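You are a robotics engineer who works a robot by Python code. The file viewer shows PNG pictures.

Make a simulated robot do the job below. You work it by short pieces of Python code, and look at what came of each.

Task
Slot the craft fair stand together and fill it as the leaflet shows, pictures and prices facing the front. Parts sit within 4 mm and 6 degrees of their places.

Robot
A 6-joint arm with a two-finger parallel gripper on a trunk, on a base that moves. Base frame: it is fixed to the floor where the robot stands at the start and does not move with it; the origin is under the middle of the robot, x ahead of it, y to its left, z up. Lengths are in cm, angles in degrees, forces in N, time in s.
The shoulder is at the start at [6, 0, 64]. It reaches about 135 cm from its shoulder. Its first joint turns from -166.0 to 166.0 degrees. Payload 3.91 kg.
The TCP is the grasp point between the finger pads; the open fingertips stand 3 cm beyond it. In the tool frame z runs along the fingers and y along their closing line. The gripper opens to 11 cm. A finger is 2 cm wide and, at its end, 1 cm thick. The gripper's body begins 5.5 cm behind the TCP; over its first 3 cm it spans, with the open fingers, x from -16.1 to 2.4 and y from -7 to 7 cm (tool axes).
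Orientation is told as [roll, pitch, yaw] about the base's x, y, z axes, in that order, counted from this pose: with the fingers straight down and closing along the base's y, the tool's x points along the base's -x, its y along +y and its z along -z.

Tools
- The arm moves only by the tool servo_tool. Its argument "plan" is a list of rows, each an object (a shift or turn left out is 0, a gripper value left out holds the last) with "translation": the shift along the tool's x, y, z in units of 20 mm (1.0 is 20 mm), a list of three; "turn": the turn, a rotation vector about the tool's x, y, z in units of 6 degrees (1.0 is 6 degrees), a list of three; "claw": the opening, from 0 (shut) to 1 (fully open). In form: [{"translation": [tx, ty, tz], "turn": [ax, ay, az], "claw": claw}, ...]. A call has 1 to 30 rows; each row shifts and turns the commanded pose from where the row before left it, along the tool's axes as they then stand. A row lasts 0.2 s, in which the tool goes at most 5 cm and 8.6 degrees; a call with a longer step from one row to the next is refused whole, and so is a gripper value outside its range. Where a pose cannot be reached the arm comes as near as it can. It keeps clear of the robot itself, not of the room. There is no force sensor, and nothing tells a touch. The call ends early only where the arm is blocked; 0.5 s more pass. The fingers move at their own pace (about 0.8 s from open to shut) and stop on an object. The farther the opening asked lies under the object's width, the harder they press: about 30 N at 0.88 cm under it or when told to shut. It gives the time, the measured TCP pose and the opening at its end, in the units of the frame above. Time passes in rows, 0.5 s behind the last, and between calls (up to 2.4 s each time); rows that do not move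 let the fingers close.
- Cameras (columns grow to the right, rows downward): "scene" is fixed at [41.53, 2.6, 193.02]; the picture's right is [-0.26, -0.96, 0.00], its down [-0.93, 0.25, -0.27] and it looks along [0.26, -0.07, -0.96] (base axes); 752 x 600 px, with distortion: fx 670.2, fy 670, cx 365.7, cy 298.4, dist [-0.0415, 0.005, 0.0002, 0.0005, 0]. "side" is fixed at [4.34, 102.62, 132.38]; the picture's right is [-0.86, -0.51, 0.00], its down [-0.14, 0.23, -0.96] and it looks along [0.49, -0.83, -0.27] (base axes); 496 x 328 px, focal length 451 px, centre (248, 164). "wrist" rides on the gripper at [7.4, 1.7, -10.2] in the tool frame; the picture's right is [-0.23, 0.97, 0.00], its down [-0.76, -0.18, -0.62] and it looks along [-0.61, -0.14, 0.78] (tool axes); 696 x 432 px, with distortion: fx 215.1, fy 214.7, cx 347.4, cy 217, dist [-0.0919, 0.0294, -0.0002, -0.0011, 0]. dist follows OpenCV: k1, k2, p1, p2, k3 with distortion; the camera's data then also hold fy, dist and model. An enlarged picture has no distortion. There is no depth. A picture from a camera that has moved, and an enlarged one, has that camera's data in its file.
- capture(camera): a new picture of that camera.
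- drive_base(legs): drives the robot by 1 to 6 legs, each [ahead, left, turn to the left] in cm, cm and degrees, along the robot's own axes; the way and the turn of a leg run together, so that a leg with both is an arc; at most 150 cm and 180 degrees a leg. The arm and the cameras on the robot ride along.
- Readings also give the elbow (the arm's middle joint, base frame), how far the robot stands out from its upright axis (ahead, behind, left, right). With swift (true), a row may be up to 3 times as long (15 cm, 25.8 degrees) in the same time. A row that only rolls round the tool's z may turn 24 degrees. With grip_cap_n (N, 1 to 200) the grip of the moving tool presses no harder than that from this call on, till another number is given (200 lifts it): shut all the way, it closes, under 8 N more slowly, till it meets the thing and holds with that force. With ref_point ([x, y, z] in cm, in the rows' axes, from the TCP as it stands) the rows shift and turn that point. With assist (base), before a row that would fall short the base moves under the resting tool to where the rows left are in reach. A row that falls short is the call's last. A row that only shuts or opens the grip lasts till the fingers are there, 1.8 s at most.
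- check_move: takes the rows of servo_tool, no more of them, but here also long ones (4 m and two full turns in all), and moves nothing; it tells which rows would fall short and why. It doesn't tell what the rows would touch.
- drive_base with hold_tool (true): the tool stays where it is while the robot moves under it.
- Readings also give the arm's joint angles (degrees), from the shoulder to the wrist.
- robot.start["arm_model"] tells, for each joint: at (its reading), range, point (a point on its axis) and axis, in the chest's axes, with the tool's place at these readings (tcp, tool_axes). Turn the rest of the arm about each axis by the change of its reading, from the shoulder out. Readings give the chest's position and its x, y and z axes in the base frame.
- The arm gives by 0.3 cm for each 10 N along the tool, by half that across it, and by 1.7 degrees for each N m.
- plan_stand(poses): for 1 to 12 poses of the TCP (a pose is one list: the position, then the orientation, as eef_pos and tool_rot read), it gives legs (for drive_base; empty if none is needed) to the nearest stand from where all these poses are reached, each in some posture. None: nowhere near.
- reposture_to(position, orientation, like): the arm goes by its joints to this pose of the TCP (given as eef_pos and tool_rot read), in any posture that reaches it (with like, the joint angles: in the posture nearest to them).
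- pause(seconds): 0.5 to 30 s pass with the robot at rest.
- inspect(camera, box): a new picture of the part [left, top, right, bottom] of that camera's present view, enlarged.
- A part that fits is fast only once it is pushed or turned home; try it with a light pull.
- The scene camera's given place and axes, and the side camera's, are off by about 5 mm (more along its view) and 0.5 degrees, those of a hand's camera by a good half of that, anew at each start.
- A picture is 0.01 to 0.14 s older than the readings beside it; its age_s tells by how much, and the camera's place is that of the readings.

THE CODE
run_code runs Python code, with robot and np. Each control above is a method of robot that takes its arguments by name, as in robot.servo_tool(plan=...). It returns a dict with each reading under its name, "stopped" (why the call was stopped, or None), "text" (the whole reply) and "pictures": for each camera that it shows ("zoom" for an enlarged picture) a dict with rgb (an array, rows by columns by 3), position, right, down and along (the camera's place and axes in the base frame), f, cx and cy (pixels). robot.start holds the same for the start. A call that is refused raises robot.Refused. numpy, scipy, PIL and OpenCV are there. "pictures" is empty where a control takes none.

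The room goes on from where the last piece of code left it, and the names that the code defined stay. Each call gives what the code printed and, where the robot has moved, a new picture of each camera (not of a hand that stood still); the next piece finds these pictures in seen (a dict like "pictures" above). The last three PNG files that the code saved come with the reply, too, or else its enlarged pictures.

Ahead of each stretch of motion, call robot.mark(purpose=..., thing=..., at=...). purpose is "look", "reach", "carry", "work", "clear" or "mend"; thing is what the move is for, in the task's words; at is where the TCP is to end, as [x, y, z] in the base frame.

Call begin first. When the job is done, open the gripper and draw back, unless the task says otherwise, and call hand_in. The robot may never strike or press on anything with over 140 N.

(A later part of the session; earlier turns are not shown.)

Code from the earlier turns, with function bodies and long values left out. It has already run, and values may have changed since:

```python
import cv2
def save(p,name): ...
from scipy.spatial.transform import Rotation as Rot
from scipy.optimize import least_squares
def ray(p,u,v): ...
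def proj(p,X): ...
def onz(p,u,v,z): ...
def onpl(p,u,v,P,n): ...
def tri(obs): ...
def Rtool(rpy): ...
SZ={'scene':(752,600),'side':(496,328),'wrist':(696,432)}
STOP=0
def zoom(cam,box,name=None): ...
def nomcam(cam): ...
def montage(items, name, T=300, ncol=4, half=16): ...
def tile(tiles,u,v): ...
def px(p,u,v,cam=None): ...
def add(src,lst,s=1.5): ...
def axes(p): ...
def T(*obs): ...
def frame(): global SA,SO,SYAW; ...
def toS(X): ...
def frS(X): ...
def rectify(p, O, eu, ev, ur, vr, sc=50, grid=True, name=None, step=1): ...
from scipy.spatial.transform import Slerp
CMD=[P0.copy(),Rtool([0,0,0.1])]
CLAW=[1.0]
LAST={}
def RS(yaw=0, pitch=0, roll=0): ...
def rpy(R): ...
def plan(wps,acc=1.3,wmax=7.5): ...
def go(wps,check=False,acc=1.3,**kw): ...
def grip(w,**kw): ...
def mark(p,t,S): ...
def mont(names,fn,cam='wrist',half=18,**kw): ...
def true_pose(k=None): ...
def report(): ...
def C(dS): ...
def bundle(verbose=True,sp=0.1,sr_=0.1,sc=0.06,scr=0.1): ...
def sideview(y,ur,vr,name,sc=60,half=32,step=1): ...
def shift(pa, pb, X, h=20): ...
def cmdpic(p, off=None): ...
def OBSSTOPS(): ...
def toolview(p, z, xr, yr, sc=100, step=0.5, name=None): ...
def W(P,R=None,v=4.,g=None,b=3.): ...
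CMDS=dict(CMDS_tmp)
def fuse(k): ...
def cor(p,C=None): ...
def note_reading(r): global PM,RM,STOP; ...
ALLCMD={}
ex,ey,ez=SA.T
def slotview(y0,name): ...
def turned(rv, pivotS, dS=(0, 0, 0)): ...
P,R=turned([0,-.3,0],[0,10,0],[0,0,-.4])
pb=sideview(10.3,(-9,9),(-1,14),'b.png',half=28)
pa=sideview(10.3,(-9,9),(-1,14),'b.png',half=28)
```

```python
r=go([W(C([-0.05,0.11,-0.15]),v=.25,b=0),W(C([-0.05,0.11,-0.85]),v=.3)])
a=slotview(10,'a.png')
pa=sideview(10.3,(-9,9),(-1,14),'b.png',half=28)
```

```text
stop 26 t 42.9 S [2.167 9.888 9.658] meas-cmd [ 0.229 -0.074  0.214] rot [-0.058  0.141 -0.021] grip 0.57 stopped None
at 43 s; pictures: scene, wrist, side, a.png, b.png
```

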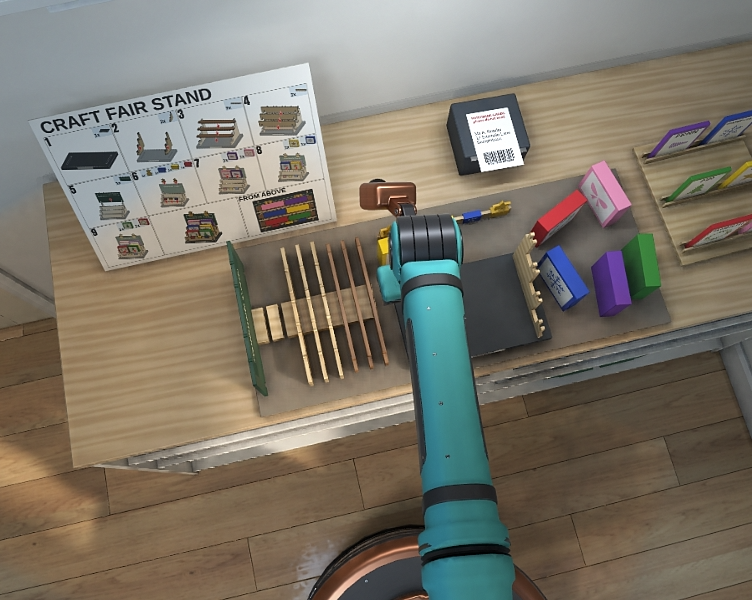

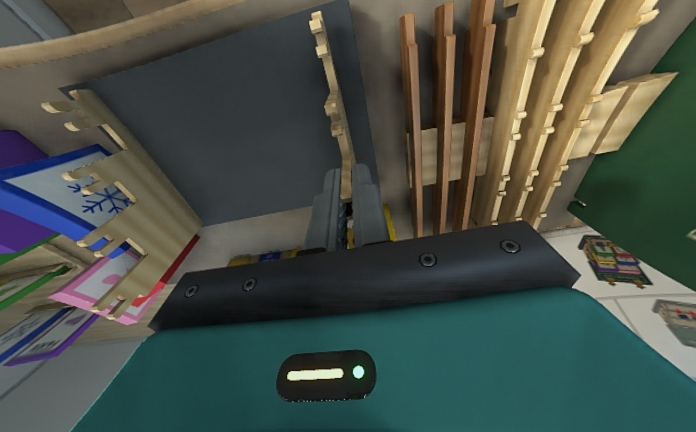

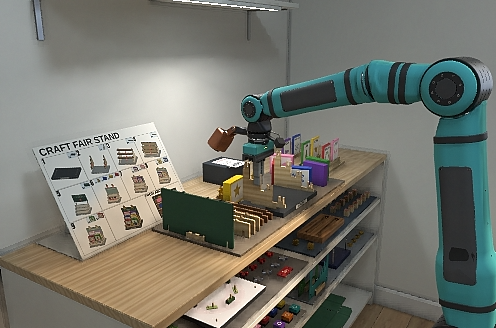

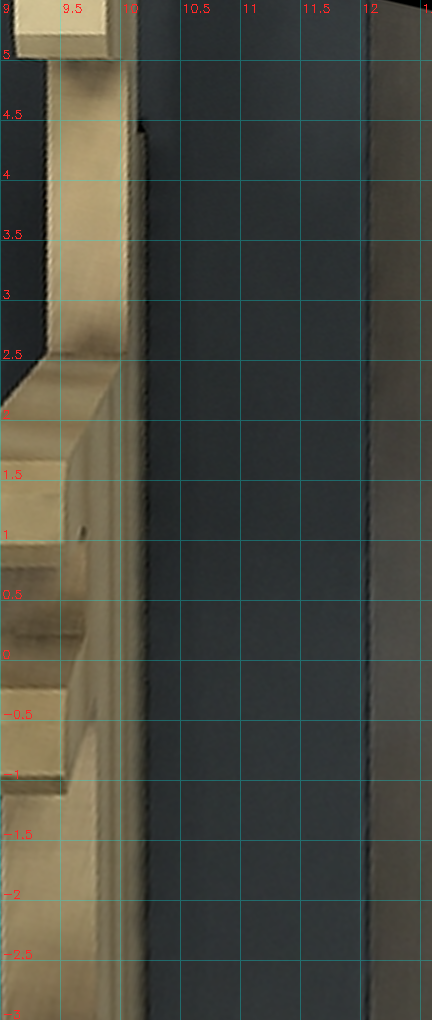

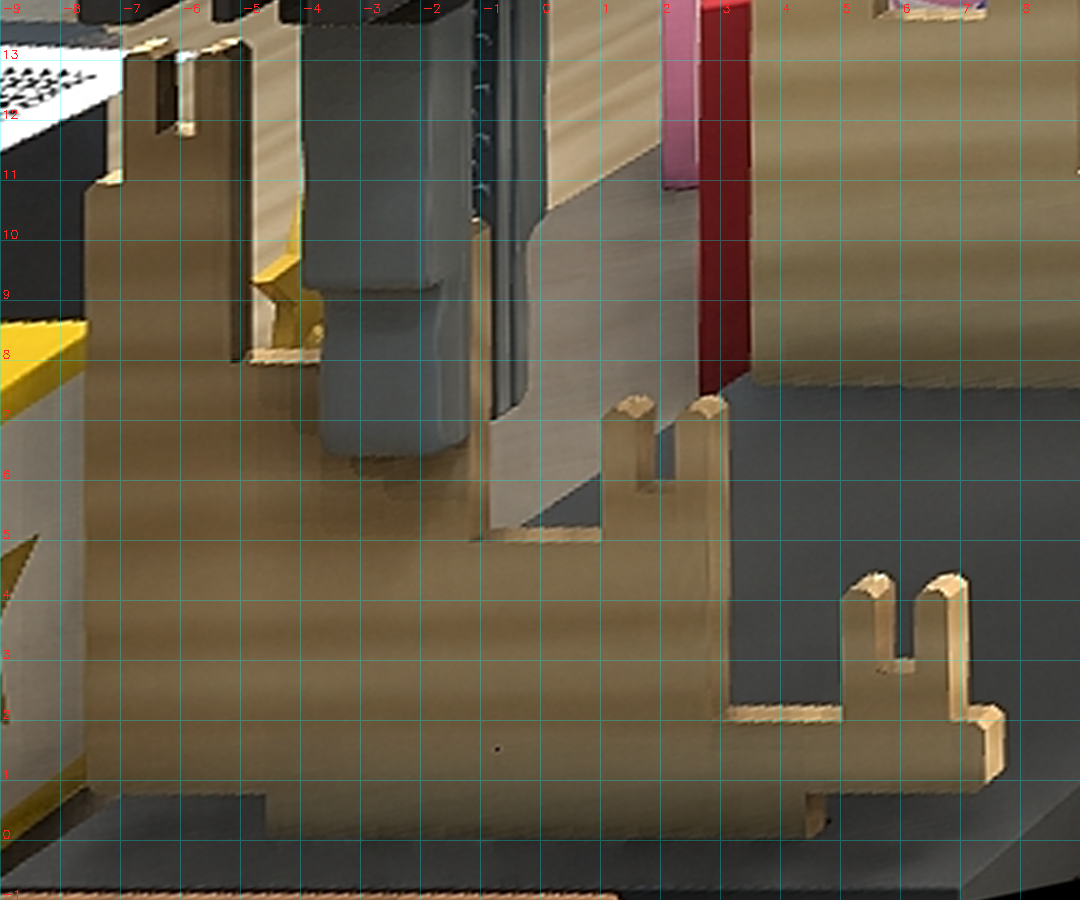

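```python
p_in=pa
mark('work','side panel',[2,10,8.9])
rows,Pk,Rk,Gk=plan([W(C([0,0,-1.4]),v=.4)])
r=robot.servo_tool(plan=rows+[{}]*2);CMD[0]=Pk[-1];note_reading(r)
pa=sideview(10.3,(-9,9),(-1,14),'b.png',half=28)
a=slotview(10,'a.png')
def edge_u(p,y,z0,z1,u0,u1):
    im=rectify(p,frS([0,y,0]),-ex,ez,(u0,u1),(z0,z1),sc=100,grid=False).astype(float).mean(0)
    g=np.linalg.norm(np.diff(cv2.GaussianBlur(im[None],(0,0),2)[0],axis=0),axis=1);i=g.argmax();w=g[max(i-4,0):i+5];return u0+(np.arange(max(i-4,0),max(i-4,0)+len(w))@w/w.sum()+.5)/100
for p,dz in ((p_in,.71),(pa,0)): print(edge_u(p,10.3,2.2+dz,2.9+dz,4.8,5.3),edge_u(p,10.3,8.8+dz,9.8+dz,-7.8,-7.35))
```

```text
stop 27 t 44.1 S [ 2.093 10.111  9.054] meas-cmd [0.155 0.148 1.011] rot [-0.202  0.075 -0.132] grip 0.57 stopped None
5.007784283231626 -7.597383080765535
5.013206310074042 -7.603286654651031
at 44 s; pictures: scene, wrist, side, b.png, a.png
```

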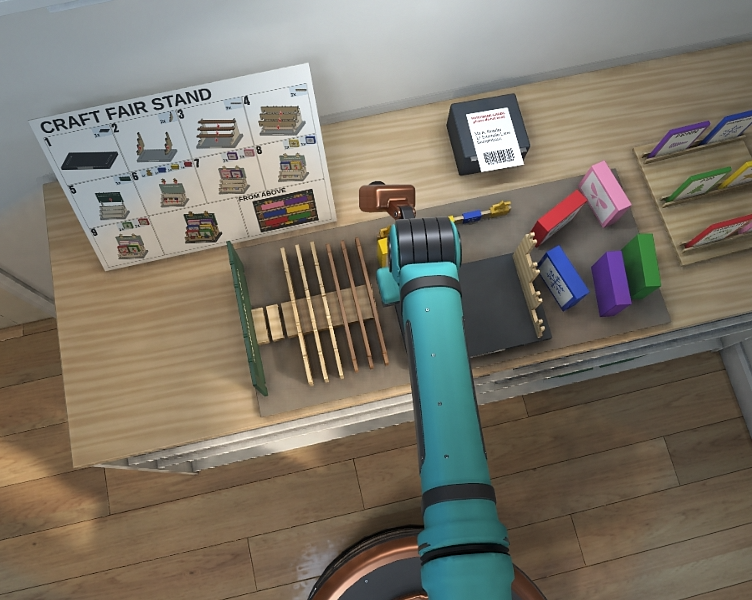

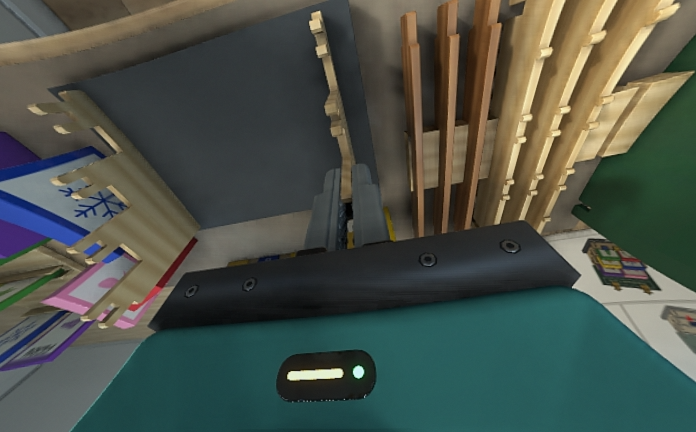

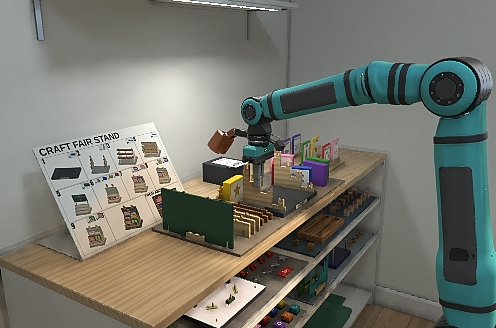

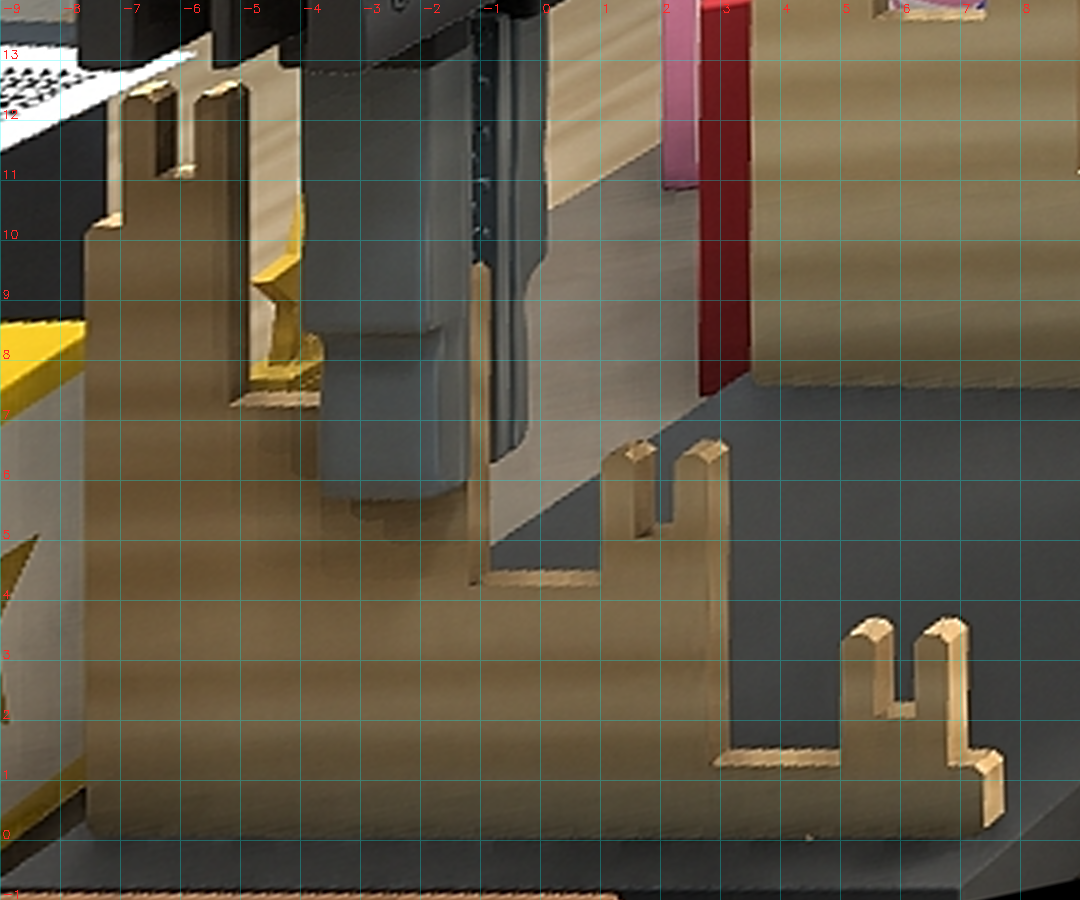

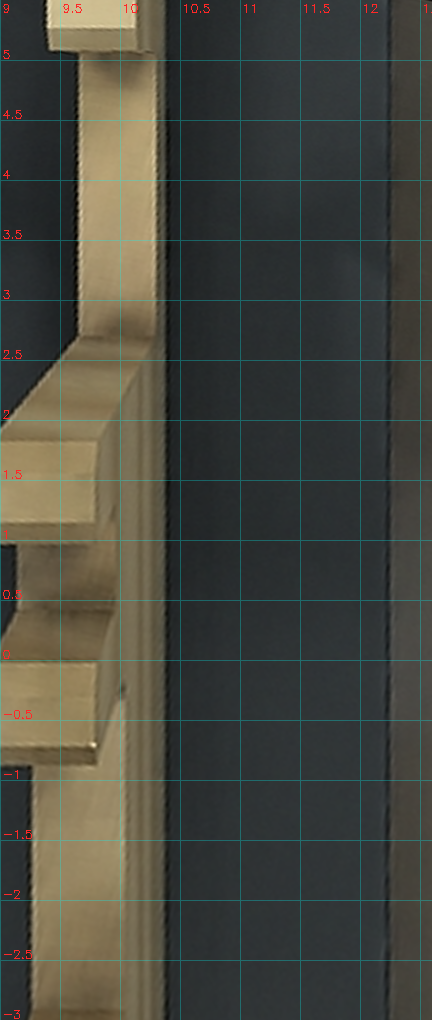

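```python
r=go([W(C([0,0,0.92]),v=.16)])
pb=sideview(10.3,(-9,9),(-1,14),'b.png',half=28)
for n,X in [('fork',[-6,10.3,2.6]),('notch',[-1.5,10.3,4.6]),('fork2',[-2,10.3,6]),('finger',[2,11.3,7]),('baseFL',[-8,12.2,-.6])]: print(n,shift(pa,pb,frS(X),h=12))
```

```text
stop 28 t 45.7 S [1.997 9.974 9.102] meas-cmd [0.059 0.012 0.138] rot [-0.071 -0.065 -0.042] grip 0.57 stopped None
fork (array([0.053, 0.089], dtype=float32), 0.949)
notch (array([0.059, 0.109], dtype=float32), 0.915)
fork2 (array([0.051, 0.097], dtype=float32), 0.952)
finger None
baseFL (array([0.001, 0.   ], dtype=float32), 1.0)
at 46 s; pictures: scene, wrist, side, b.png
```

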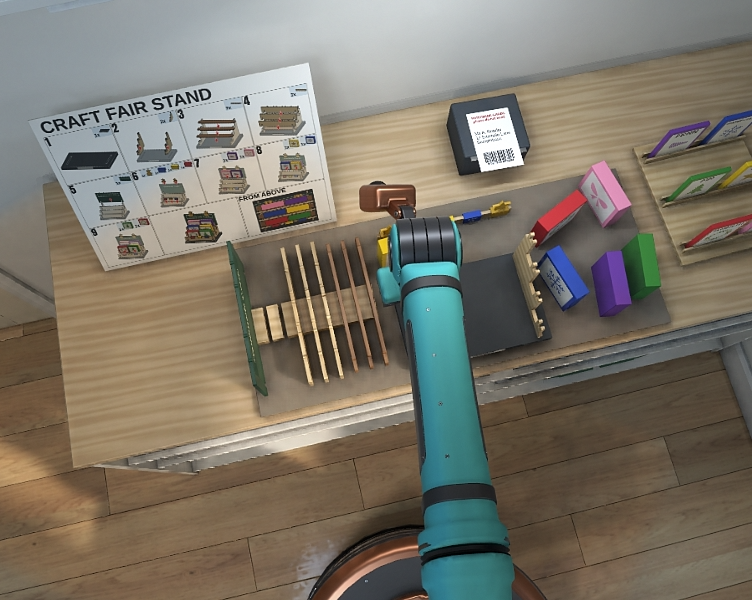

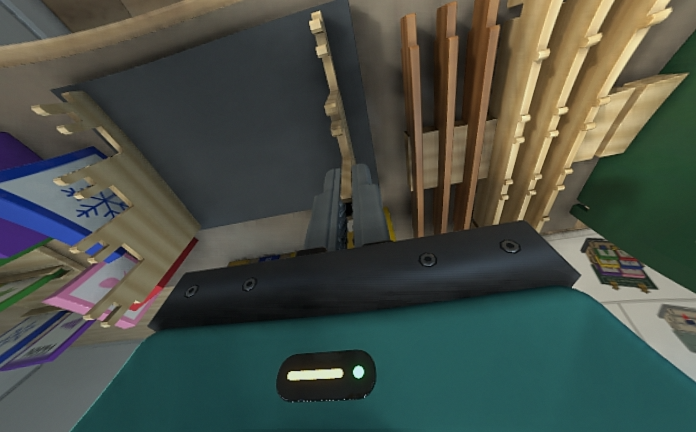

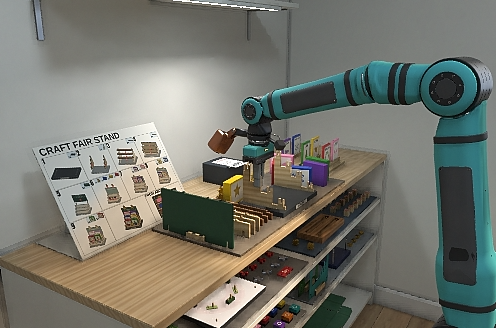

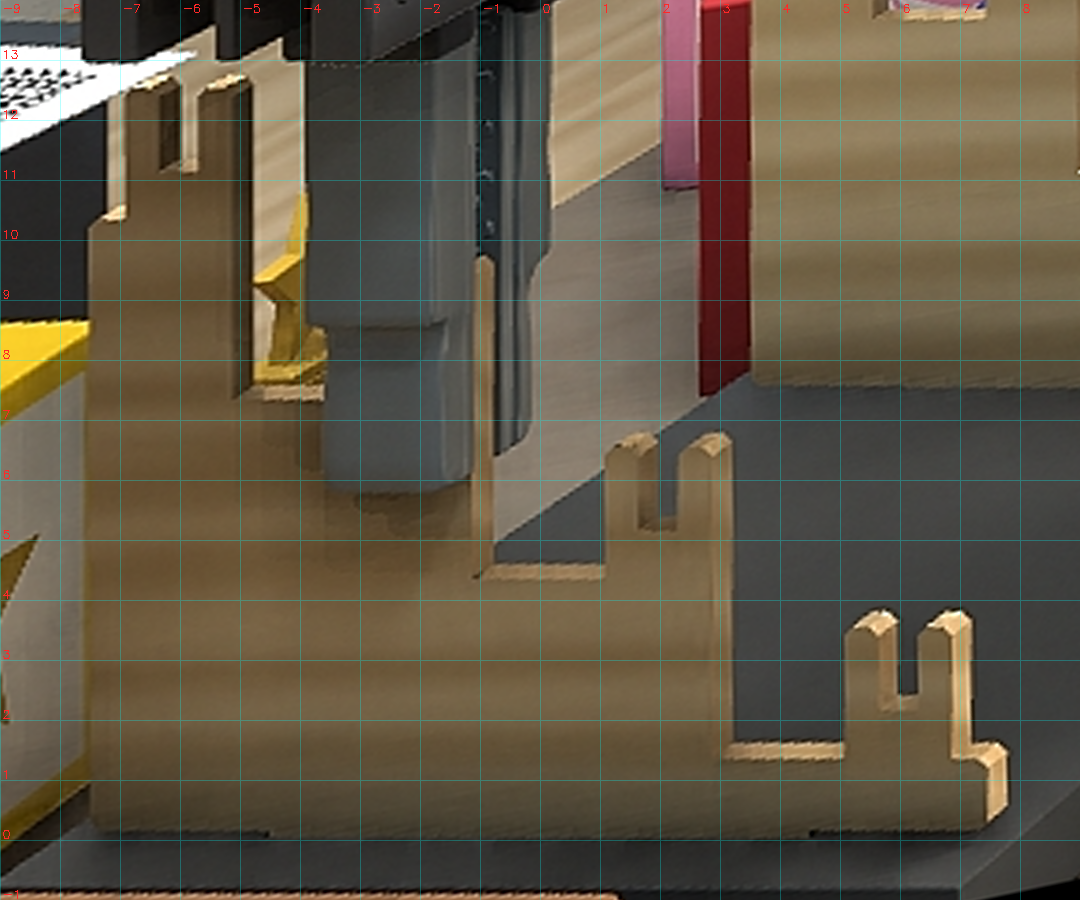

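```python
AM=robot.start['arm_model'];Q0=np.array(AM['at']);JP=np.array(AM['point']);JA=np.array(AM['axis']);JR=np.array(AM['range']);ACT=[0,1,3,4,5,6]
CH=np.array([6.14,-.04,63.97]);CA=np.array([[1,0,-.0025],[0,1,.0005],[.0025,-.0005,1]]).T
def fk(q):
    R=np.eye(3);t=np.zeros(3);pts={}
    for j in ACT:
        pts[j]=CH+CA@(R@JP[j]+t)
        Q=Rot.from_rotvec(JA[j]/np.linalg.norm(JA[j])*np.radians(q[j]-Q0[j])).as_matrix()
        t=t+R@(JP[j]-Q@JP[j]);R=R@Q
    return CH+CA@(R@np.array(AM['tcp'])+t),CA@R@np.array(AM['tool_axes']).T,pts
def ik(P,R,q):
    def f(x):
        qq=np.zeros(7);qq[ACT]=x;p,r,_=fk(qq)
        return np.r_[p-P,np.degrees(Rot.from_matrix(r@R.T).as_rotvec())*.3]
    s=least_squares(f,np.array(q)[ACT]);qq=np.zeros(7);qq[ACT]=s.x;return qq
q=np.array(LAST['joint angles']);p_,r_,_=fk(q);print(p_-PM,np.degrees(Rot.from_matrix(r_@RM.T).as_rotvec()))
# obstacles in the stand frame: name -> (centre, half sizes, yaw)
OB={}
def ob(n,x,y,z,yaw=0): OB[n]=(np.array([np.mean(x),np.mean(y),np.mean(z)]),np.array([np.ptp(x),np.ptp(y),np.ptp(z)])/2,yaw)
ob('table',(-11.2,45),(-85,75),(-60,-2.4));ob('mat',(-9.8,20.2),(-33.8,38.2),(-2.4,-1.78));ob('base',(-8,8),(-12.2,12.2),(-1.78,0))
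for s,n in((1,'L'),(-1,'R')):
    y=(s*9.7,s*10.3)
    for i,x in enumerate((-6,-2,2,6)):
        ob('fork%s%da'%(n,i),(x-.9,x-.34),y,(0,3.4+3*i));ob('fork%s%db'%(n,i),(x+.34,x+.9),y,(0,3.4+3*i));ob('fork%s%dc'%(n,i),(x-.34,x+.34),y,(0,2+3*i))
        if i<3: ob('notch%s%d'%(n,i),(x+.9,x+3.1),y,(0,1.2+3*i))
    ob('back'+n,(6.9,7.5),y,(0,10.2));ob('toe'+n,(-7.5,-6.9),y,(0,1.2))
ob('rack',(2.1,8.1),(15.4,37.5),(-1.78,-.35))
RY={'s0':16.02,'s1':18.6,'s2':21.18,'r0':23.76,'r1':26.34,'r2':28.92,'h':36.64}
for n in('s0','s1','s2'): ob(n,(-6.3,16.5),(RY[n]-.3,RY[n]+.3),(-1.78,1.43))
for n in('r0','r1','r2'): ob(n,(-6.7,16.9),(RY[n]-.3,RY[n]+.3),(-1.78,2.8))
ob('h',(-6.7,16.9),(36.3,37),(-1.78,10.9))
ob('printer',(23,36),(-17.5,-4.5),(-2.4,6.5));ob('cardrack',(-10,22),(-75,-37),(-2.4,12))
for i in range(6): ob('leaf%d'%i,(21.6+2.5*i,42),(18.4,60.4),(-2.4,-2.2+4.4*(i+1)))
sx1=zoom('scene',[510,155,670,325]);sx2=zoom('scene',[370,170,520,290])
BOXPX={'pink':(sx1,[(381,39),(424,20),(521,177),(477,199)]),'red':(sx1,[(189,233),(331,124),(365,158),(222,268)]),'blue':(sx1,[(221,346),(265,320),(372,483),(328,510)]),
'purple':(sx1,[(433,340),(486,337),(520,524),(467,529)]),'green':(sx1,[(543,279),(597,277),(626,461),(572,464)]),'yellow':(sx2,[(41,352),(302,272),(326,340),(64,419)])}
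BOX={}
for n,(p,uv) in BOXPX.items():
    X=np.array([toS(onz(cor(p),u,v,frS([0,0,6.16])[2])) for u,v in uv]);c=X.mean(0)
    e1=(X[1]-X[0]+X[2]-X[3])/2;e2=(X[3]-X[0]+X[2]-X[1])/2
    if np.linalg.norm(e1)<np.linalg.norm(e2): e1,e2=e2,e1
    a=np.degrees(np.arctan2(e1[1],e1[0]));BOX[n]=(c,a);print(n,c,round(a,1),np.linalg.norm(e1),np.linalg.norm(e2))
    OB[n]=(np.array([c[0],c[1],2.2]),np.array([4.6,1.3,4.]),a)
ob('clipbar',(14.2,16.2),(-12.5,13),(-1.78,5))
def boxpts(x,y,z,d=.5):
    ax=[np.linspace(a,b,max(2,int(abs(b-a)/d)+2)) for a,b in(x,y,z)];G=np.stack(np.meshgrid(*ax,indexing='ij'),-1)
    m=np.zeros(G.shape[:3],bool);m[[0,-1]]=m[:,[0,-1]]=m[:,:,[0,-1]]=True;return G[m]
HB={'body':boxpts((-2.6,2.6),(-5.7,5.7),(-10.3,-5.5),.7),'box':boxpts((-4.2,-2.4),(-3.5,3.5),(-10,-5.8),.8),'neck':boxpts((-4,4),(-4,4),(-17,-10),1.5),'lamp':boxpts((-17.3,-10),(-3,3),(-13.7,-5.4),1),'lamparm':boxpts((-10,-3),(-2.5,2.5),(-14.3,-11),1.5),'cam':boxpts((5.8,9.8),(-.3,3.7),(-13.5,-9.5),1)}
def handpts(op):
    d=dict(HB)
    for s,n in((1,'f+'),(-1,'f-')):
        h=op/2;d[n]=np.vstack([boxpts((-1,1),(s*h,s*(h+1.02)),(0,3),.4),boxpts((-1,1),(s*h,s*(h+1.55)),(-4.2,0),.4),boxpts((-1.3,1.3),(s*h,s*(h+2)),(-5.5,-4.2),.5)])
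    return d
def dist(X,o):
    c,h,yaw=o;Y=X-c
    if yaw: Y=Y@Rot.from_euler('z',yaw,degrees=True).as_matrix()
    d=np.abs(Y)-h;return (np.linalg.norm(np.maximum(d,0),axis=1)+np.minimum(d.max(1),0)).min()
def audit(wps,held=None,skip=(),start=None,q=None,op=None,thr=1.0,joints=True):
    sv=[CMD[0],CMD[1],CLAW[0]]
    if start is not None: CMD[0],CMD[1]=start
    if op is not None: CLAW[0]=op/11
    rows,Pk,Rk,Gk=plan(wps);CMD[0],CMD[1],CLAW[0]=sv
    sl=Slerp(np.arange(len(Pk)),Rot.from_matrix(Rk));best={};q=np.array(LAST['joint angles'] if q is None else q);qs=[]
    for t in np.arange(0,len(Pk)-.99,1/3):
        t=min(t,len(Pk)-1);P=np.array([np.interp(t,np.arange(len(Pk)),Pk[:,k]) for k in range(3)]);R=sl(t).as_matrix();g=np.interp(t,np.arange(len(Pk)),Gk)*11
        parts=handpts(max(g,held[1]) if held else g)
        if held: parts['held']=held[0]
        parts={k:toS(P+OFFW+v@R.T) for k,v in parts.items()};rad={}
        if joints and abs(t-round(t))<.01:
            q=ik(P,R,q);qs.append(q);pt=fk(q)[2];parts['forearm']=toS(np.linspace(pt[3],pt[5],25));rad['forearm']=7.5
        for k,X in parts.items():
            lo,hi=X.min(0),X.max(0)
            for n,o in OB.items():
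                if n in skip: continue
                rr=np.array([np.hypot(*o[1][:2])]*2+[o[1][2]]) if o[2] else o[1]
                if ((lo-o[0]-rr>thr+rad.get(k,0))|(o[0]-rr-hi>thr+rad.get(k,0))).any(): continue
                d=dist(X,o)-rad.get(k,0)
                if d<thr and d<best.get((k,n),(9,))[0]: best[(k,n)]=(round(float(d),2),round(float(t),1))
    print(len(rows),'rows; near:',sorted(best.items(),key=lambda a:a[1][0])[:14])
    if joints:
        qs=np.array(qs);print('  q end',qs[-1].round(0),'min',qs.min(0).round(0),'max',qs.max(0).round(0),'maxstep',np.abs(np.diff(qs,axis=0)).max(0).round(0))
    return (Pk[-1],Rk[-1]),q
OFFW=SA@np.array([.06,.04,.19])
def TC(S): return frS(S)-OFFW   # command that brings the TCP to stand point S
def shelfpts(off,zc=3.25):  # tool frame; shelf centre at tool x=-off, tool z=zc
    return np.vstack([boxpts((-9.6,9.6),(-.3,.3),(-1.6,1.6),.3),boxpts((-11.4,11.4),(-.3,.3),(-1,1),.3)])+[-off,0,zc]
def shelfpose(c,tilt,off,zc=3.25):
    R=RS(-90,-(90-tilt));return TC(c)-R@np.array([-off,0,zc]),R
for nm,off,lev,tilt in(('s2',3.5,2,0),('s1',3.5,1,4),('s0',6.8,0,10)):
    P=TC([5.1-off,RY[nm],3.07]);R=RS();q=ik(P,R,LAST['joint angles']);x=-4+4*lev;z=1.5+3*lev
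    wps=[W(P+3*ez,v=1.5,b=0),W(P+14.5*ez,b=4),W(*shelfpose([x-2.5,0,z+9.5],tilt,off),b=3),W(*shelfpose([x-1.2,0,z+2.9],tilt,off),v=2)]
    print(nm);st,q=audit(wps,held=(shelfpts(off),.6),skip=(nm,'rack','mat'),start=(P,R),q=q,op=0)
    st,q=audit([W(*shelfpose([x,0,z+2.9],tilt,off),v=.5,b=0),W(*shelfpose([x,0,z+np.sin(np.radians(tilt))],tilt,off),v=.5)],held=(shelfpts(off)[:1]*0,.6),start=st,q=q,op=0)
```

```text
[-0.273  0.162  0.326] [-0.074 -0.184  0.013]
pink [ 14.1  -27.93   6.16] -168.4 9.214401403091147 2.466698068977707
red [ 11.608 -18.375   6.16 ] -65.1 9.22524796781635 2.306092050797257
blue [  0.888 -15.897   6.16 ] -164.6 9.101471872623335 2.5186792214989913
purple [ -1.811 -23.81    6.16 ] 171.0 9.190882642350706 2.4932863519351867
green [ -0.038 -29.741   6.16 ] 168.9 9.142335259987796 2.548796740577395
yellow [12.379  8.408  6.16 ] -85.1 9.16325556029124 2.4991386188384563
s2
26 rows; near: [(('f+', 'r0'), (0.51, 0.0)), (('held', 'table'), (0.62, 0.0)), (('held', 'forkL2b'), (0.7, 26.0)), (('held', 'forkR2b'), (0.7, 26.0)), (('held', 'forkL3a'), (0.71, 26.0)), (('held', 'forkR3a'), (0.71, 26.0)), (('held', 'forkL2a'), (0.71, 26.0)), (('held', 'forkR2a'), (0.71, 26.0)), (('f-', 's1'), (0.96, 1.0))]
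  q end [ 25.  -8.   0. 136. 145.  44. -64.] min [  1. -13.   0.  97.   0.  35. -64.] max [ 26.   4.   0. 136. 145.  80.   3.] maxstep [ 2.  2.  0.  4. 13.  5.  8.]
9 rows; near: []
  q end [ 25.  -4.   0. 137. 148.  47. -67.] min [ 25.  -8.   0. 135. 145.  44. -67.] max [ 25.  -4.   0. 137. 148.  47. -64.] maxstep [0. 0. 0. 0. 0. 1. 0.]
s1
26 rows; near: [(('held', 'table'), (0.62, 0.0)), (('held', 'forkL2a'), (0.69, 26.0)), (('held', 'forkR2a'), (0.69, 26.0)), (('held', 'forkL1b'), (0.69, 26.0)), (('held', 'forkR1b'), (0.69, 26.0)), (('held', 'forkL1a'), (0.78, 26.0)), (('held', 'forkR1a'), (0.78, 26.0)), (('f+', 's2'), (0.96, 1.0)), (('f-', 's0'), (0.96, 0.0))]
  q end [ 27. -10.   0. 140. 141.  43. -61.] min [  3. -16.   0.  98.   0.  35. -61.] max [ 28.   4.   0. 140. 141.  80.   1.] maxstep [ 2.  2.  0.  3. 13.  5.  7.]
9 rows; near: []
  q end [ 27.  -7.   0. 141. 144.  46. -65.] min [ 27. -10.   0. 139. 141.  43. -65.] max [ 27.  -7.   0. 141. 144.  46. -61.] maxstep [0. 0. 0. 0. 0. 1. 1.]
s0
26 rows; near: [(('body', 'forkL2a'), (0.2, 0.0)), (('held', 'table'), (0.62, 0.0)), (('held', 'forkL1a'), (0.68, 26.0)), (('held', 'forkR1a'), (0.68, 26.0)), (('held', 'forkL0b'), (0.68, 26.0)), (('held', 'forkR0b'), (0.68, 26.0)), (('held', 'forkL0a'), (0.88, 26.0)), (('held', 'forkR0a'), (0.88, 26.0)), (('body', 'forkL2c'), (0.95, 0.0)), (('f+', 's1'), (0.96, 0.0))]
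  q end [ 25. -15.   0. 145. 139.  36. -59.] min [  6. -20.   0. 101.   0.  30. -59.] max [ 27.   1.   0. 145. 139.  79.   1.] maxstep [ 2.  2.  0.  3. 14.  4.  8.]
8 rows; near: [(('f-', 'base'), (0.42, 8.0))]
  q end [ 24. -12.   0. 146. 144.  39. -64.] min [ 24. -15.   0. 144. 139.  36. -64.] max [ 25. -12.   0. 146. 144.  39. -59.] maxstep [0. 1. 0. 0. 1. 1. 1.]
at 46 s; pictures: 238_zoom.png, 239_zoom.png
```

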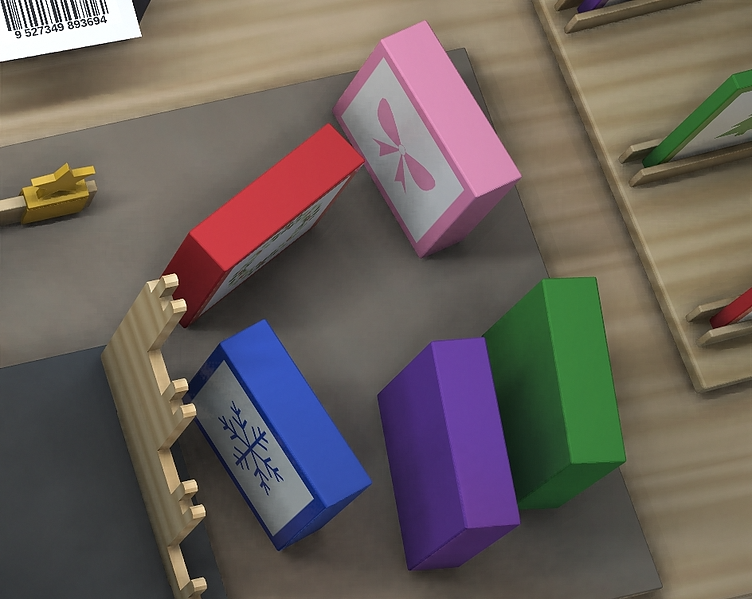

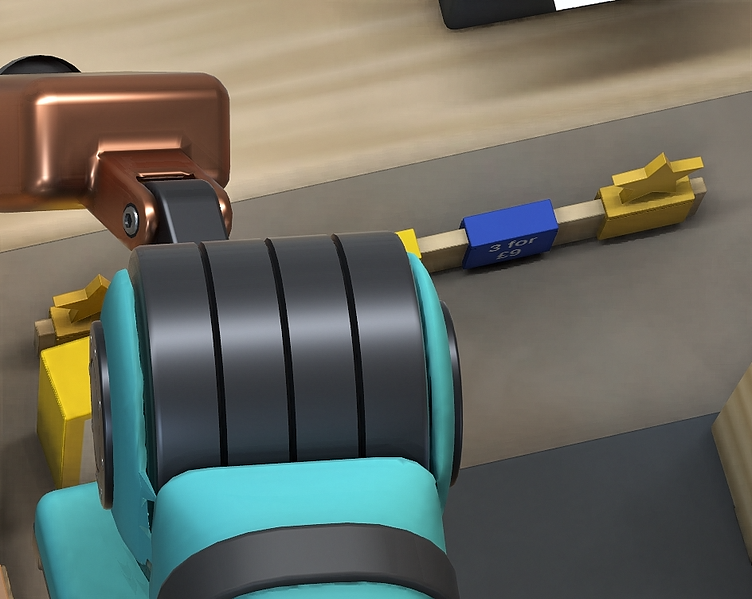

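```python
mark('work','side panel',[2,10,8.9])
r=go([W(C([0,0,-0.55]),v=.35)])
mark('clear','side panel',[2,10,14])
r=grip(1.3)
mark('reach','shelf',[1.6,21.18,3.07])
wps=[W(C([0,0,3]),v=2,b=0),W(TC([2,10,15]),RS(),b=1.8),W(TC([1.6,21.15,14]),b=4),W(TC([1.6,21.15,5.8]),v=3)]
audit(wps,skip=[k for k in OB if k.startswith('forkL2')])
r=go(wps)
CMDS[STOP]=ALLCMD[STOP]
wa=zoom('wrist',[280,0,400,110]);wb=zoom('wrist',[290,90,410,200])
zt=toS(PM)[2]
save(np.vstack([toolview(wa,zt-1.42,(3,9),(-4,4),sc=80),toolview(wb,zt-1.42,(-1.5,3),(-4,4),sc=80)]),'a.png')
pc=sideview(10.3,(-9,9),(-1,14),'b.png',half=28)
```

```text
stop 29 t 46.3 S [1.901 9.947 8.99 ] meas-cmd [-0.037 -0.016  0.577] rot [-0.109 -0.036  0.021] grip 0.57 stopped None
stop 30 t 46.9 S [ 1.883 10.002  8.524] meas-cmd [-0.055  0.039  0.111] rot [-0.073 -0.032 -0.024] grip 1.26 stopped None
10 rows; near: [(('f+', 'notchL2'), (0.35, 0.0)), (('f-', 'notchL2'), (0.35, 1.0)), (('f+', 'r0'), (0.64, 10.0))]
  q end [  1.   4.   0. 106.   0.  70.   1.] min [  1.   2.   0.  98.   0.  70. -10.] max [ 11.   4.   0. 106.   0.  80.   1.] maxstep [3. 1. 0. 2. 0. 3. 3.]
stop 31 t 49.4 S [ 1.573 21.15   5.908] meas-cmd [0.033 0.04  0.298] rot [-0.132 -0.295  0.025] grip 1.26 stopped None
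at 49 s; pictures: scene, wrist, side, a.png, b.png
```

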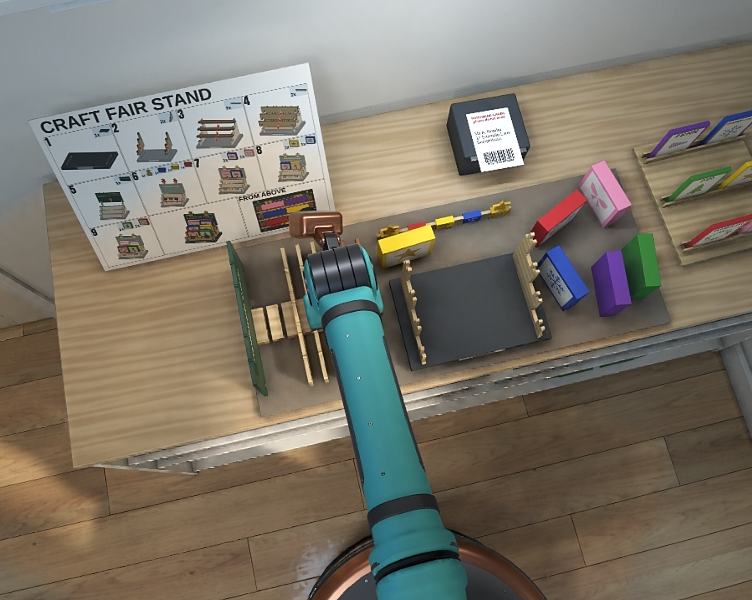

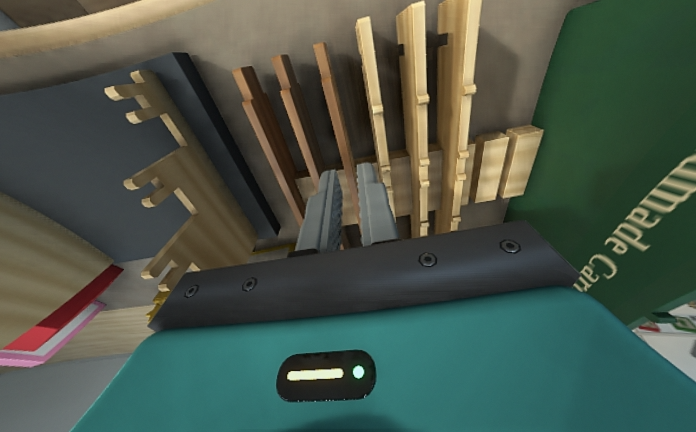

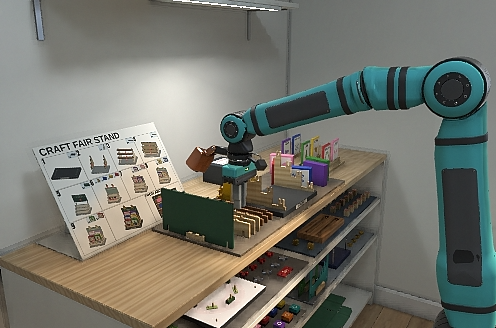

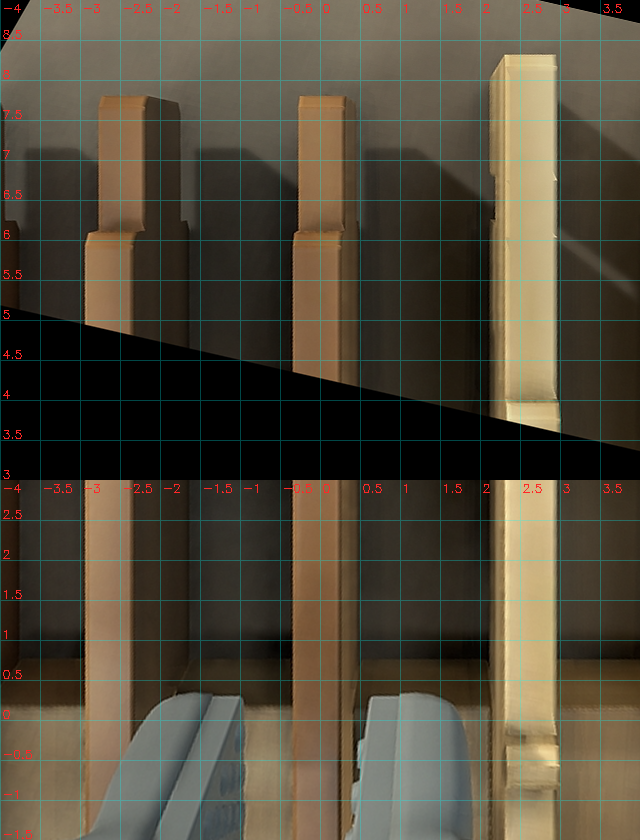

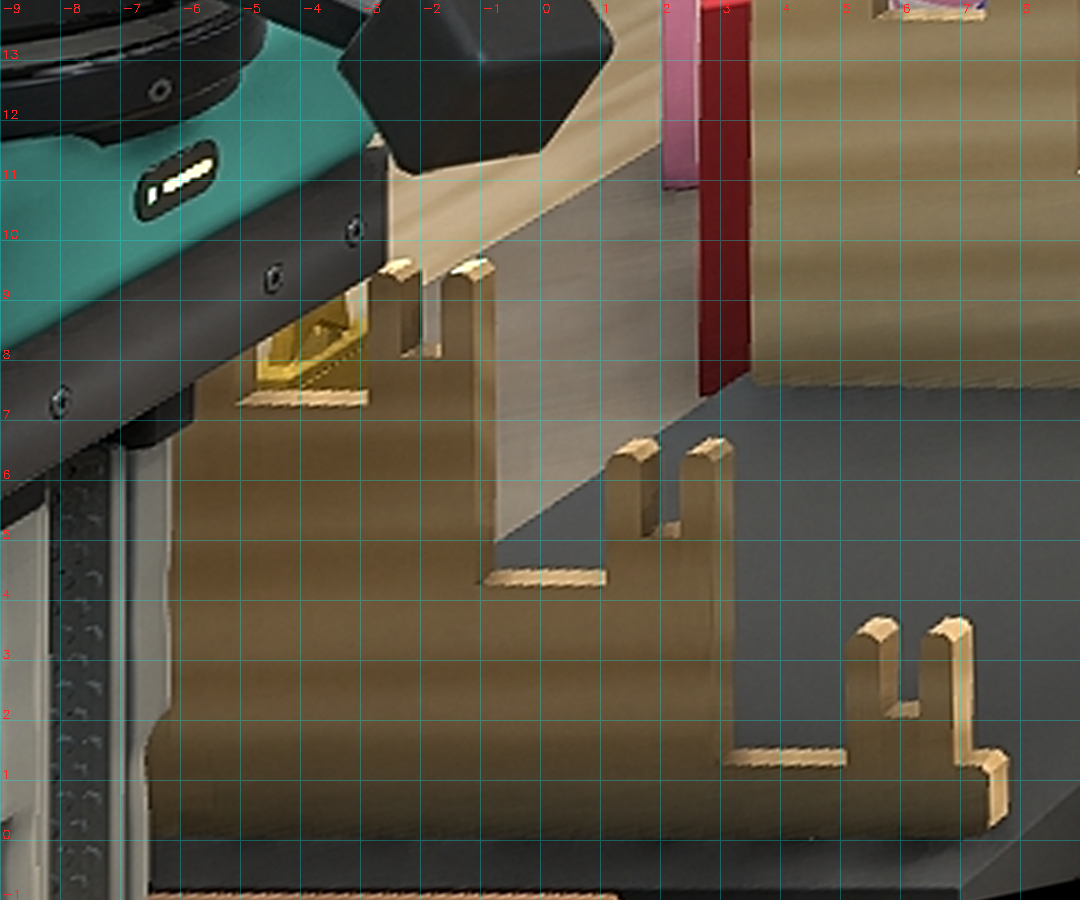

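```python
def longrows(poses):
    P,R=CMD;rows=[]
    for P2,R2 in poses:
        rows.append({'translation':(R.T@(P2-P)/2).tolist(),'turn':(np.degrees(Rot.from_matrix(R.T@R2).as_rotvec())/6).tolist()});P,R=P2,R2
    return rows
print(robot.check_move(plan=longrows([(C([0,0,12]),RS()),shelfpose([1.5,0,17],0,3.5),shelfpose([4,0,7.5],0,3.5),shelfpose([0,0,4.5],4,7.2),shelfpose([-4,0,1.6],10,3.5)]))['text'])
r=go([W(C([0,-0.05,-2.8]),v=1.2)])
r=grip(0)
wa=zoom('wrist',[280,0,400,110]);wb=zoom('wrist',[290,90,410,200])
zt=toS(PM)[2]
save(np.vstack([toolview(wa,zt-1.42,(3,9),(-4,4),sc=80),toolview(wb,zt-1.42,(-1.5,3),(-4,4),sc=80)]),'a.png')
```

```text
every row is in reach
stop 32 t 50.5 S [ 1.607 21.083  2.939] meas-cmd [0.067 0.023 0.129] rot [-0.103 -0.248  0.088] grip 1.26 stopped None
stop 33 t 51.0 S [ 1.601 21.097  2.929] meas-cmd [0.061 0.037 0.119] rot [-0.11  -0.236  0.082] grip 0.51 stopped None
at 51 s; pictures: scene, wrist, side, a.png
```

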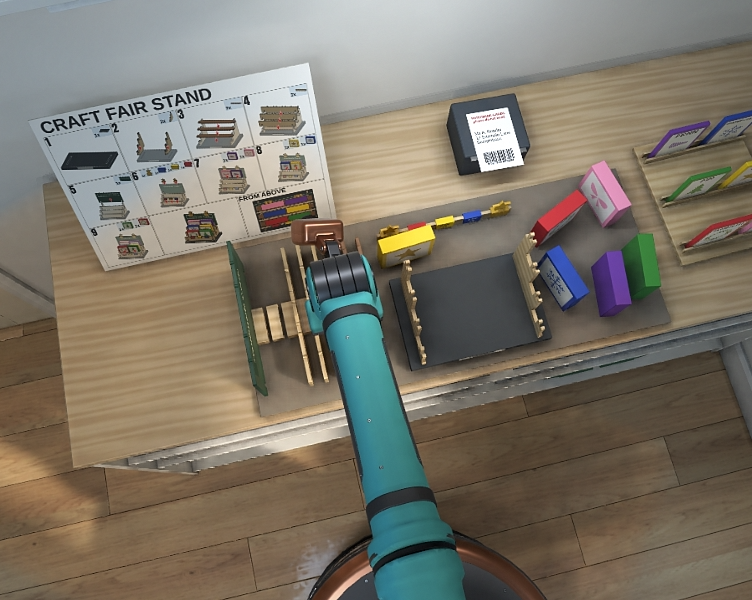

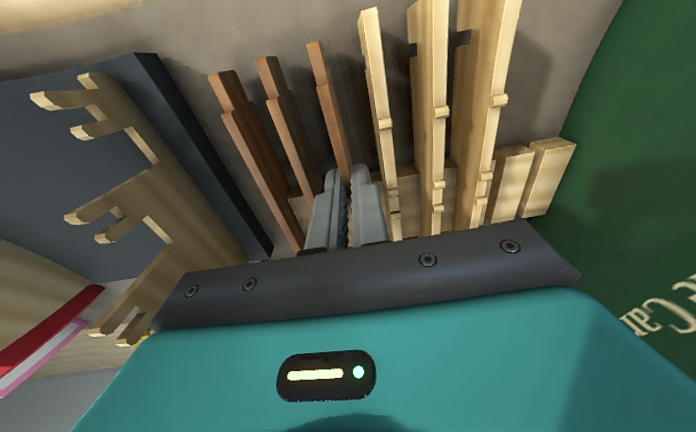

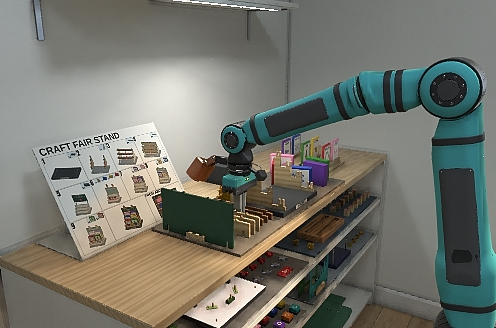

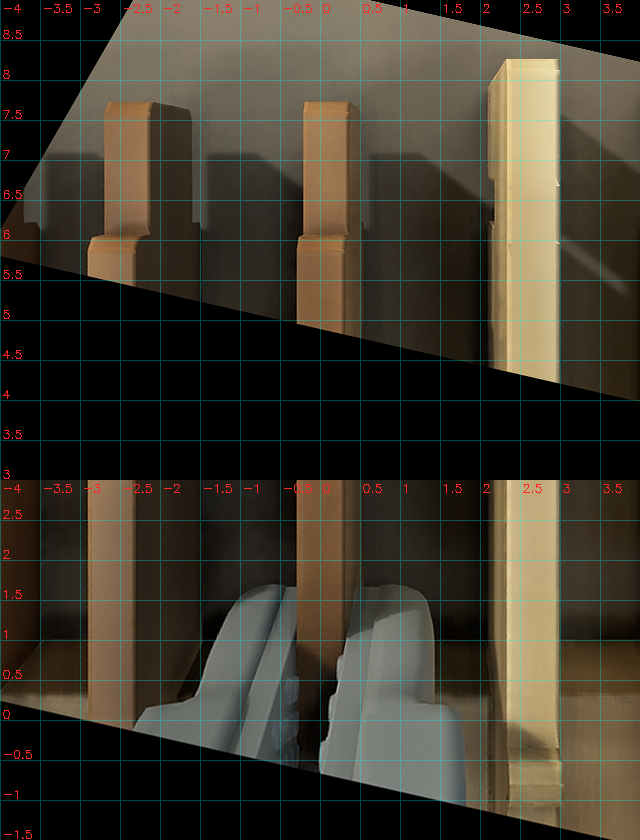

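```python
off,zc=3.54,3.13
mark('carry','shelf',[0.9,3.5,7.5])
x,z,tilt=4,7.5,0
wps=[W(C([0,0,3]),v=1.5,b=0),W(C([0,0,14.5]),b=5),W(*shelfpose([x-3,0,z+8],tilt,off,zc),b=3),W(*shelfpose([x-1.2,0,z+2.9],tilt,off,zc),v=2)]
del OB['s2']
audit(wps,held=(shelfpts(off,zc),.6),skip=('rack','mat'))
r=go(wps);print(r['joint angles'])
wa=zoom('wrist',[250,0,450,200],'a.png')
sa=zoom('scene',[385,225,565,375],'b.png')
da=zoom('side',[230,150,330,225],'c.png')
```

```text
26 rows; near: [(('f+', 'r0'), (0.55, 0.0)), (('held', 'table'), (0.67, 0.0)), (('held', 'forkL2b'), (0.7, 26.0)), (('held', 'forkR2b'), (0.7, 26.0)), (('held', 'forkL3a'), (0.71, 26.0)), (('held', 'forkR3a'), (0.71, 26.0)), (('held', 'forkL2a'), (0.71, 26.0)), (('held', 'forkR2a'), (0.71, 26.0)), (('f-', 's1'), (0.88, 1.0))]
  q end [ 25.  -8.   0. 136. 146.  44. -64.] min [  1. -13.   0.  98.   0.  35. -64.] max [ 26.   4.   0. 136. 146.  80.   3.] maxstep [ 2.  2.  0.  3. 13.  5.  7.]
stop 34 t 56.7 S [-0.295  3.72  10.334] meas-cmd [0.095 0.22  0.124] rot [-0.123 -0.135 -0.048] grip 0.51 stopped None
[24.6, -8.0, 0.0, 136.2, 146.3, 43.7, -64.3]
at 57 s; pictures: scene, wrist, side, a.png, b.png, c.png
```

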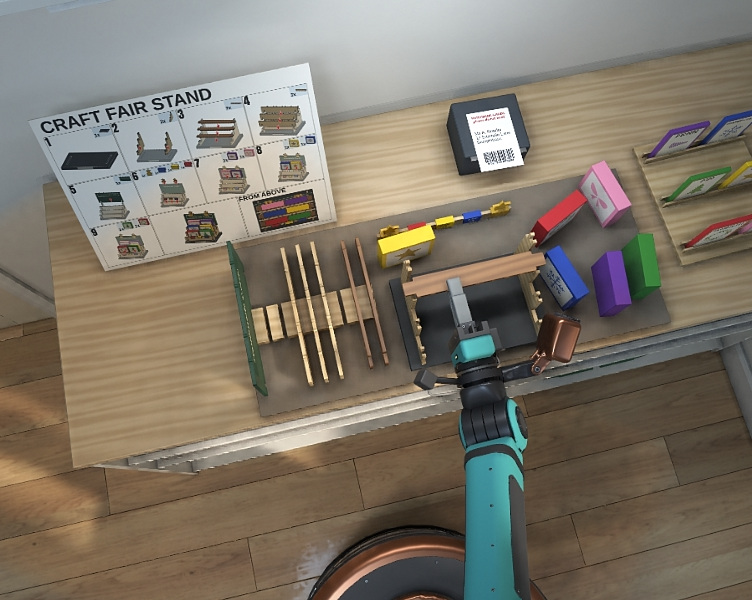

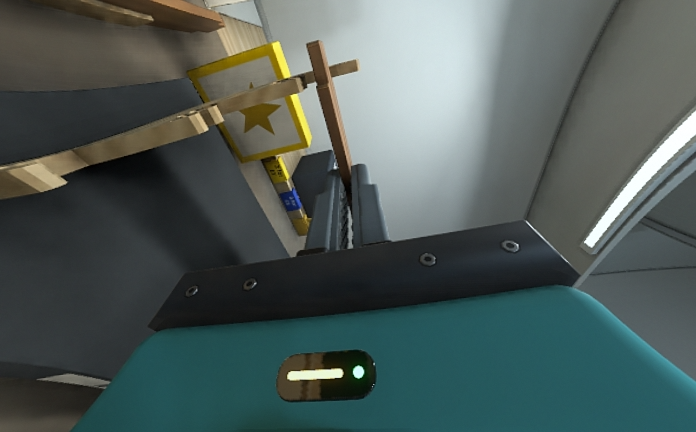

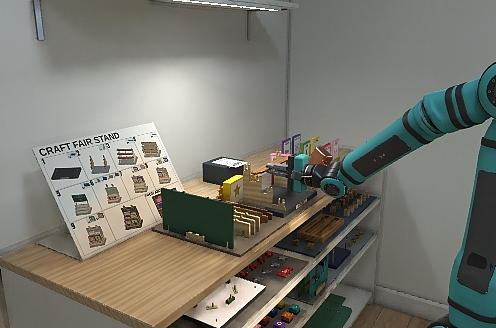

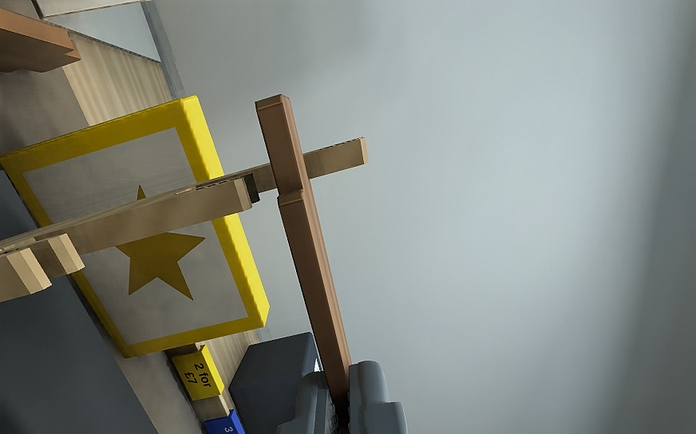

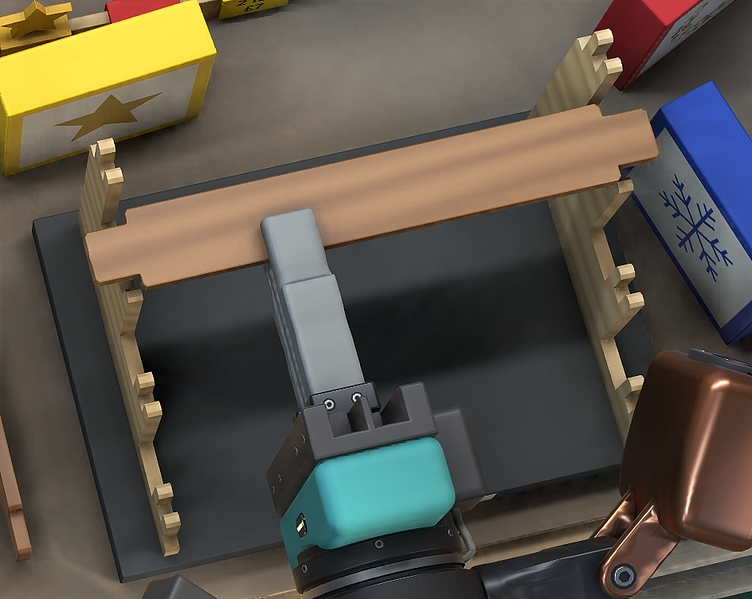

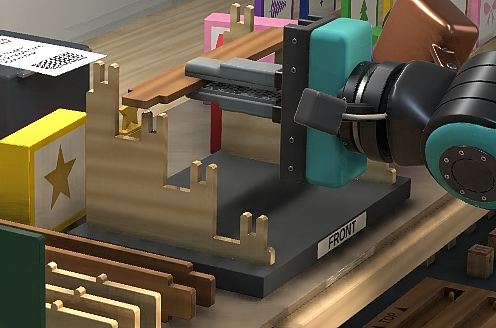

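```python
def zoomS(cam,S,half=20,asp=1.25):
    c=cor(dict(nomcam(cam),cam=cam,stop=STOP));uv=proj(c,frS(S))[0];W_,H_=SZ[cam]
    u=min(max(uv[0],half*asp),W_-half*asp);v=min(max(uv[1],half),H_-half)
    return zoom(cam,[u-half*asp,v-half,u+half*asp,v+half])
def topview(p,z,xr,yr,sc=100,step=.5):
    # seen from above: up = +x, right = -y ; labels along the top are -y
    return rectify(p,frS([0,0,z]),-ey,ex,(-yr[1],-yr[0]),xr,sc=sc,step=step)
def ends(z,xr,z2=None,xr2=None,name='a.png',half=26,sc=110):
    out=[]
    for s in(1,-1):
        p=zoomS('scene',[np.mean(xr),s*10,z],half);yr=(8.5,12) if s>0 else (-12,-8.5)
        a=topview(p,z,xr,yr,sc)
        if z2 is not None:
            p=zoomS('scene',[np.mean(xr2),s*10,z2],half);a=np.vstack([topview(p,z2,xr2,yr,sc),a])
        out.append(a)
    save(np.hstack(out),name)
ends(10.65,(.5,5),12.35,(4.8,7.3))
wa=zoom('wrist',[280,30,380,130])
a=rectify(wa,frS([1.3,0,0]),ez,ey,(8,13),(8.5,12),sc=120,step=.5);b=rectify(wa,frS([5.1,0,0]),ez,ey,(8,13),(8.5,12),sc=120,step=.5)
save(np.vstack([a,b]),'b.png')
```

```text
at 57 s; pictures: a.png, b.png
```

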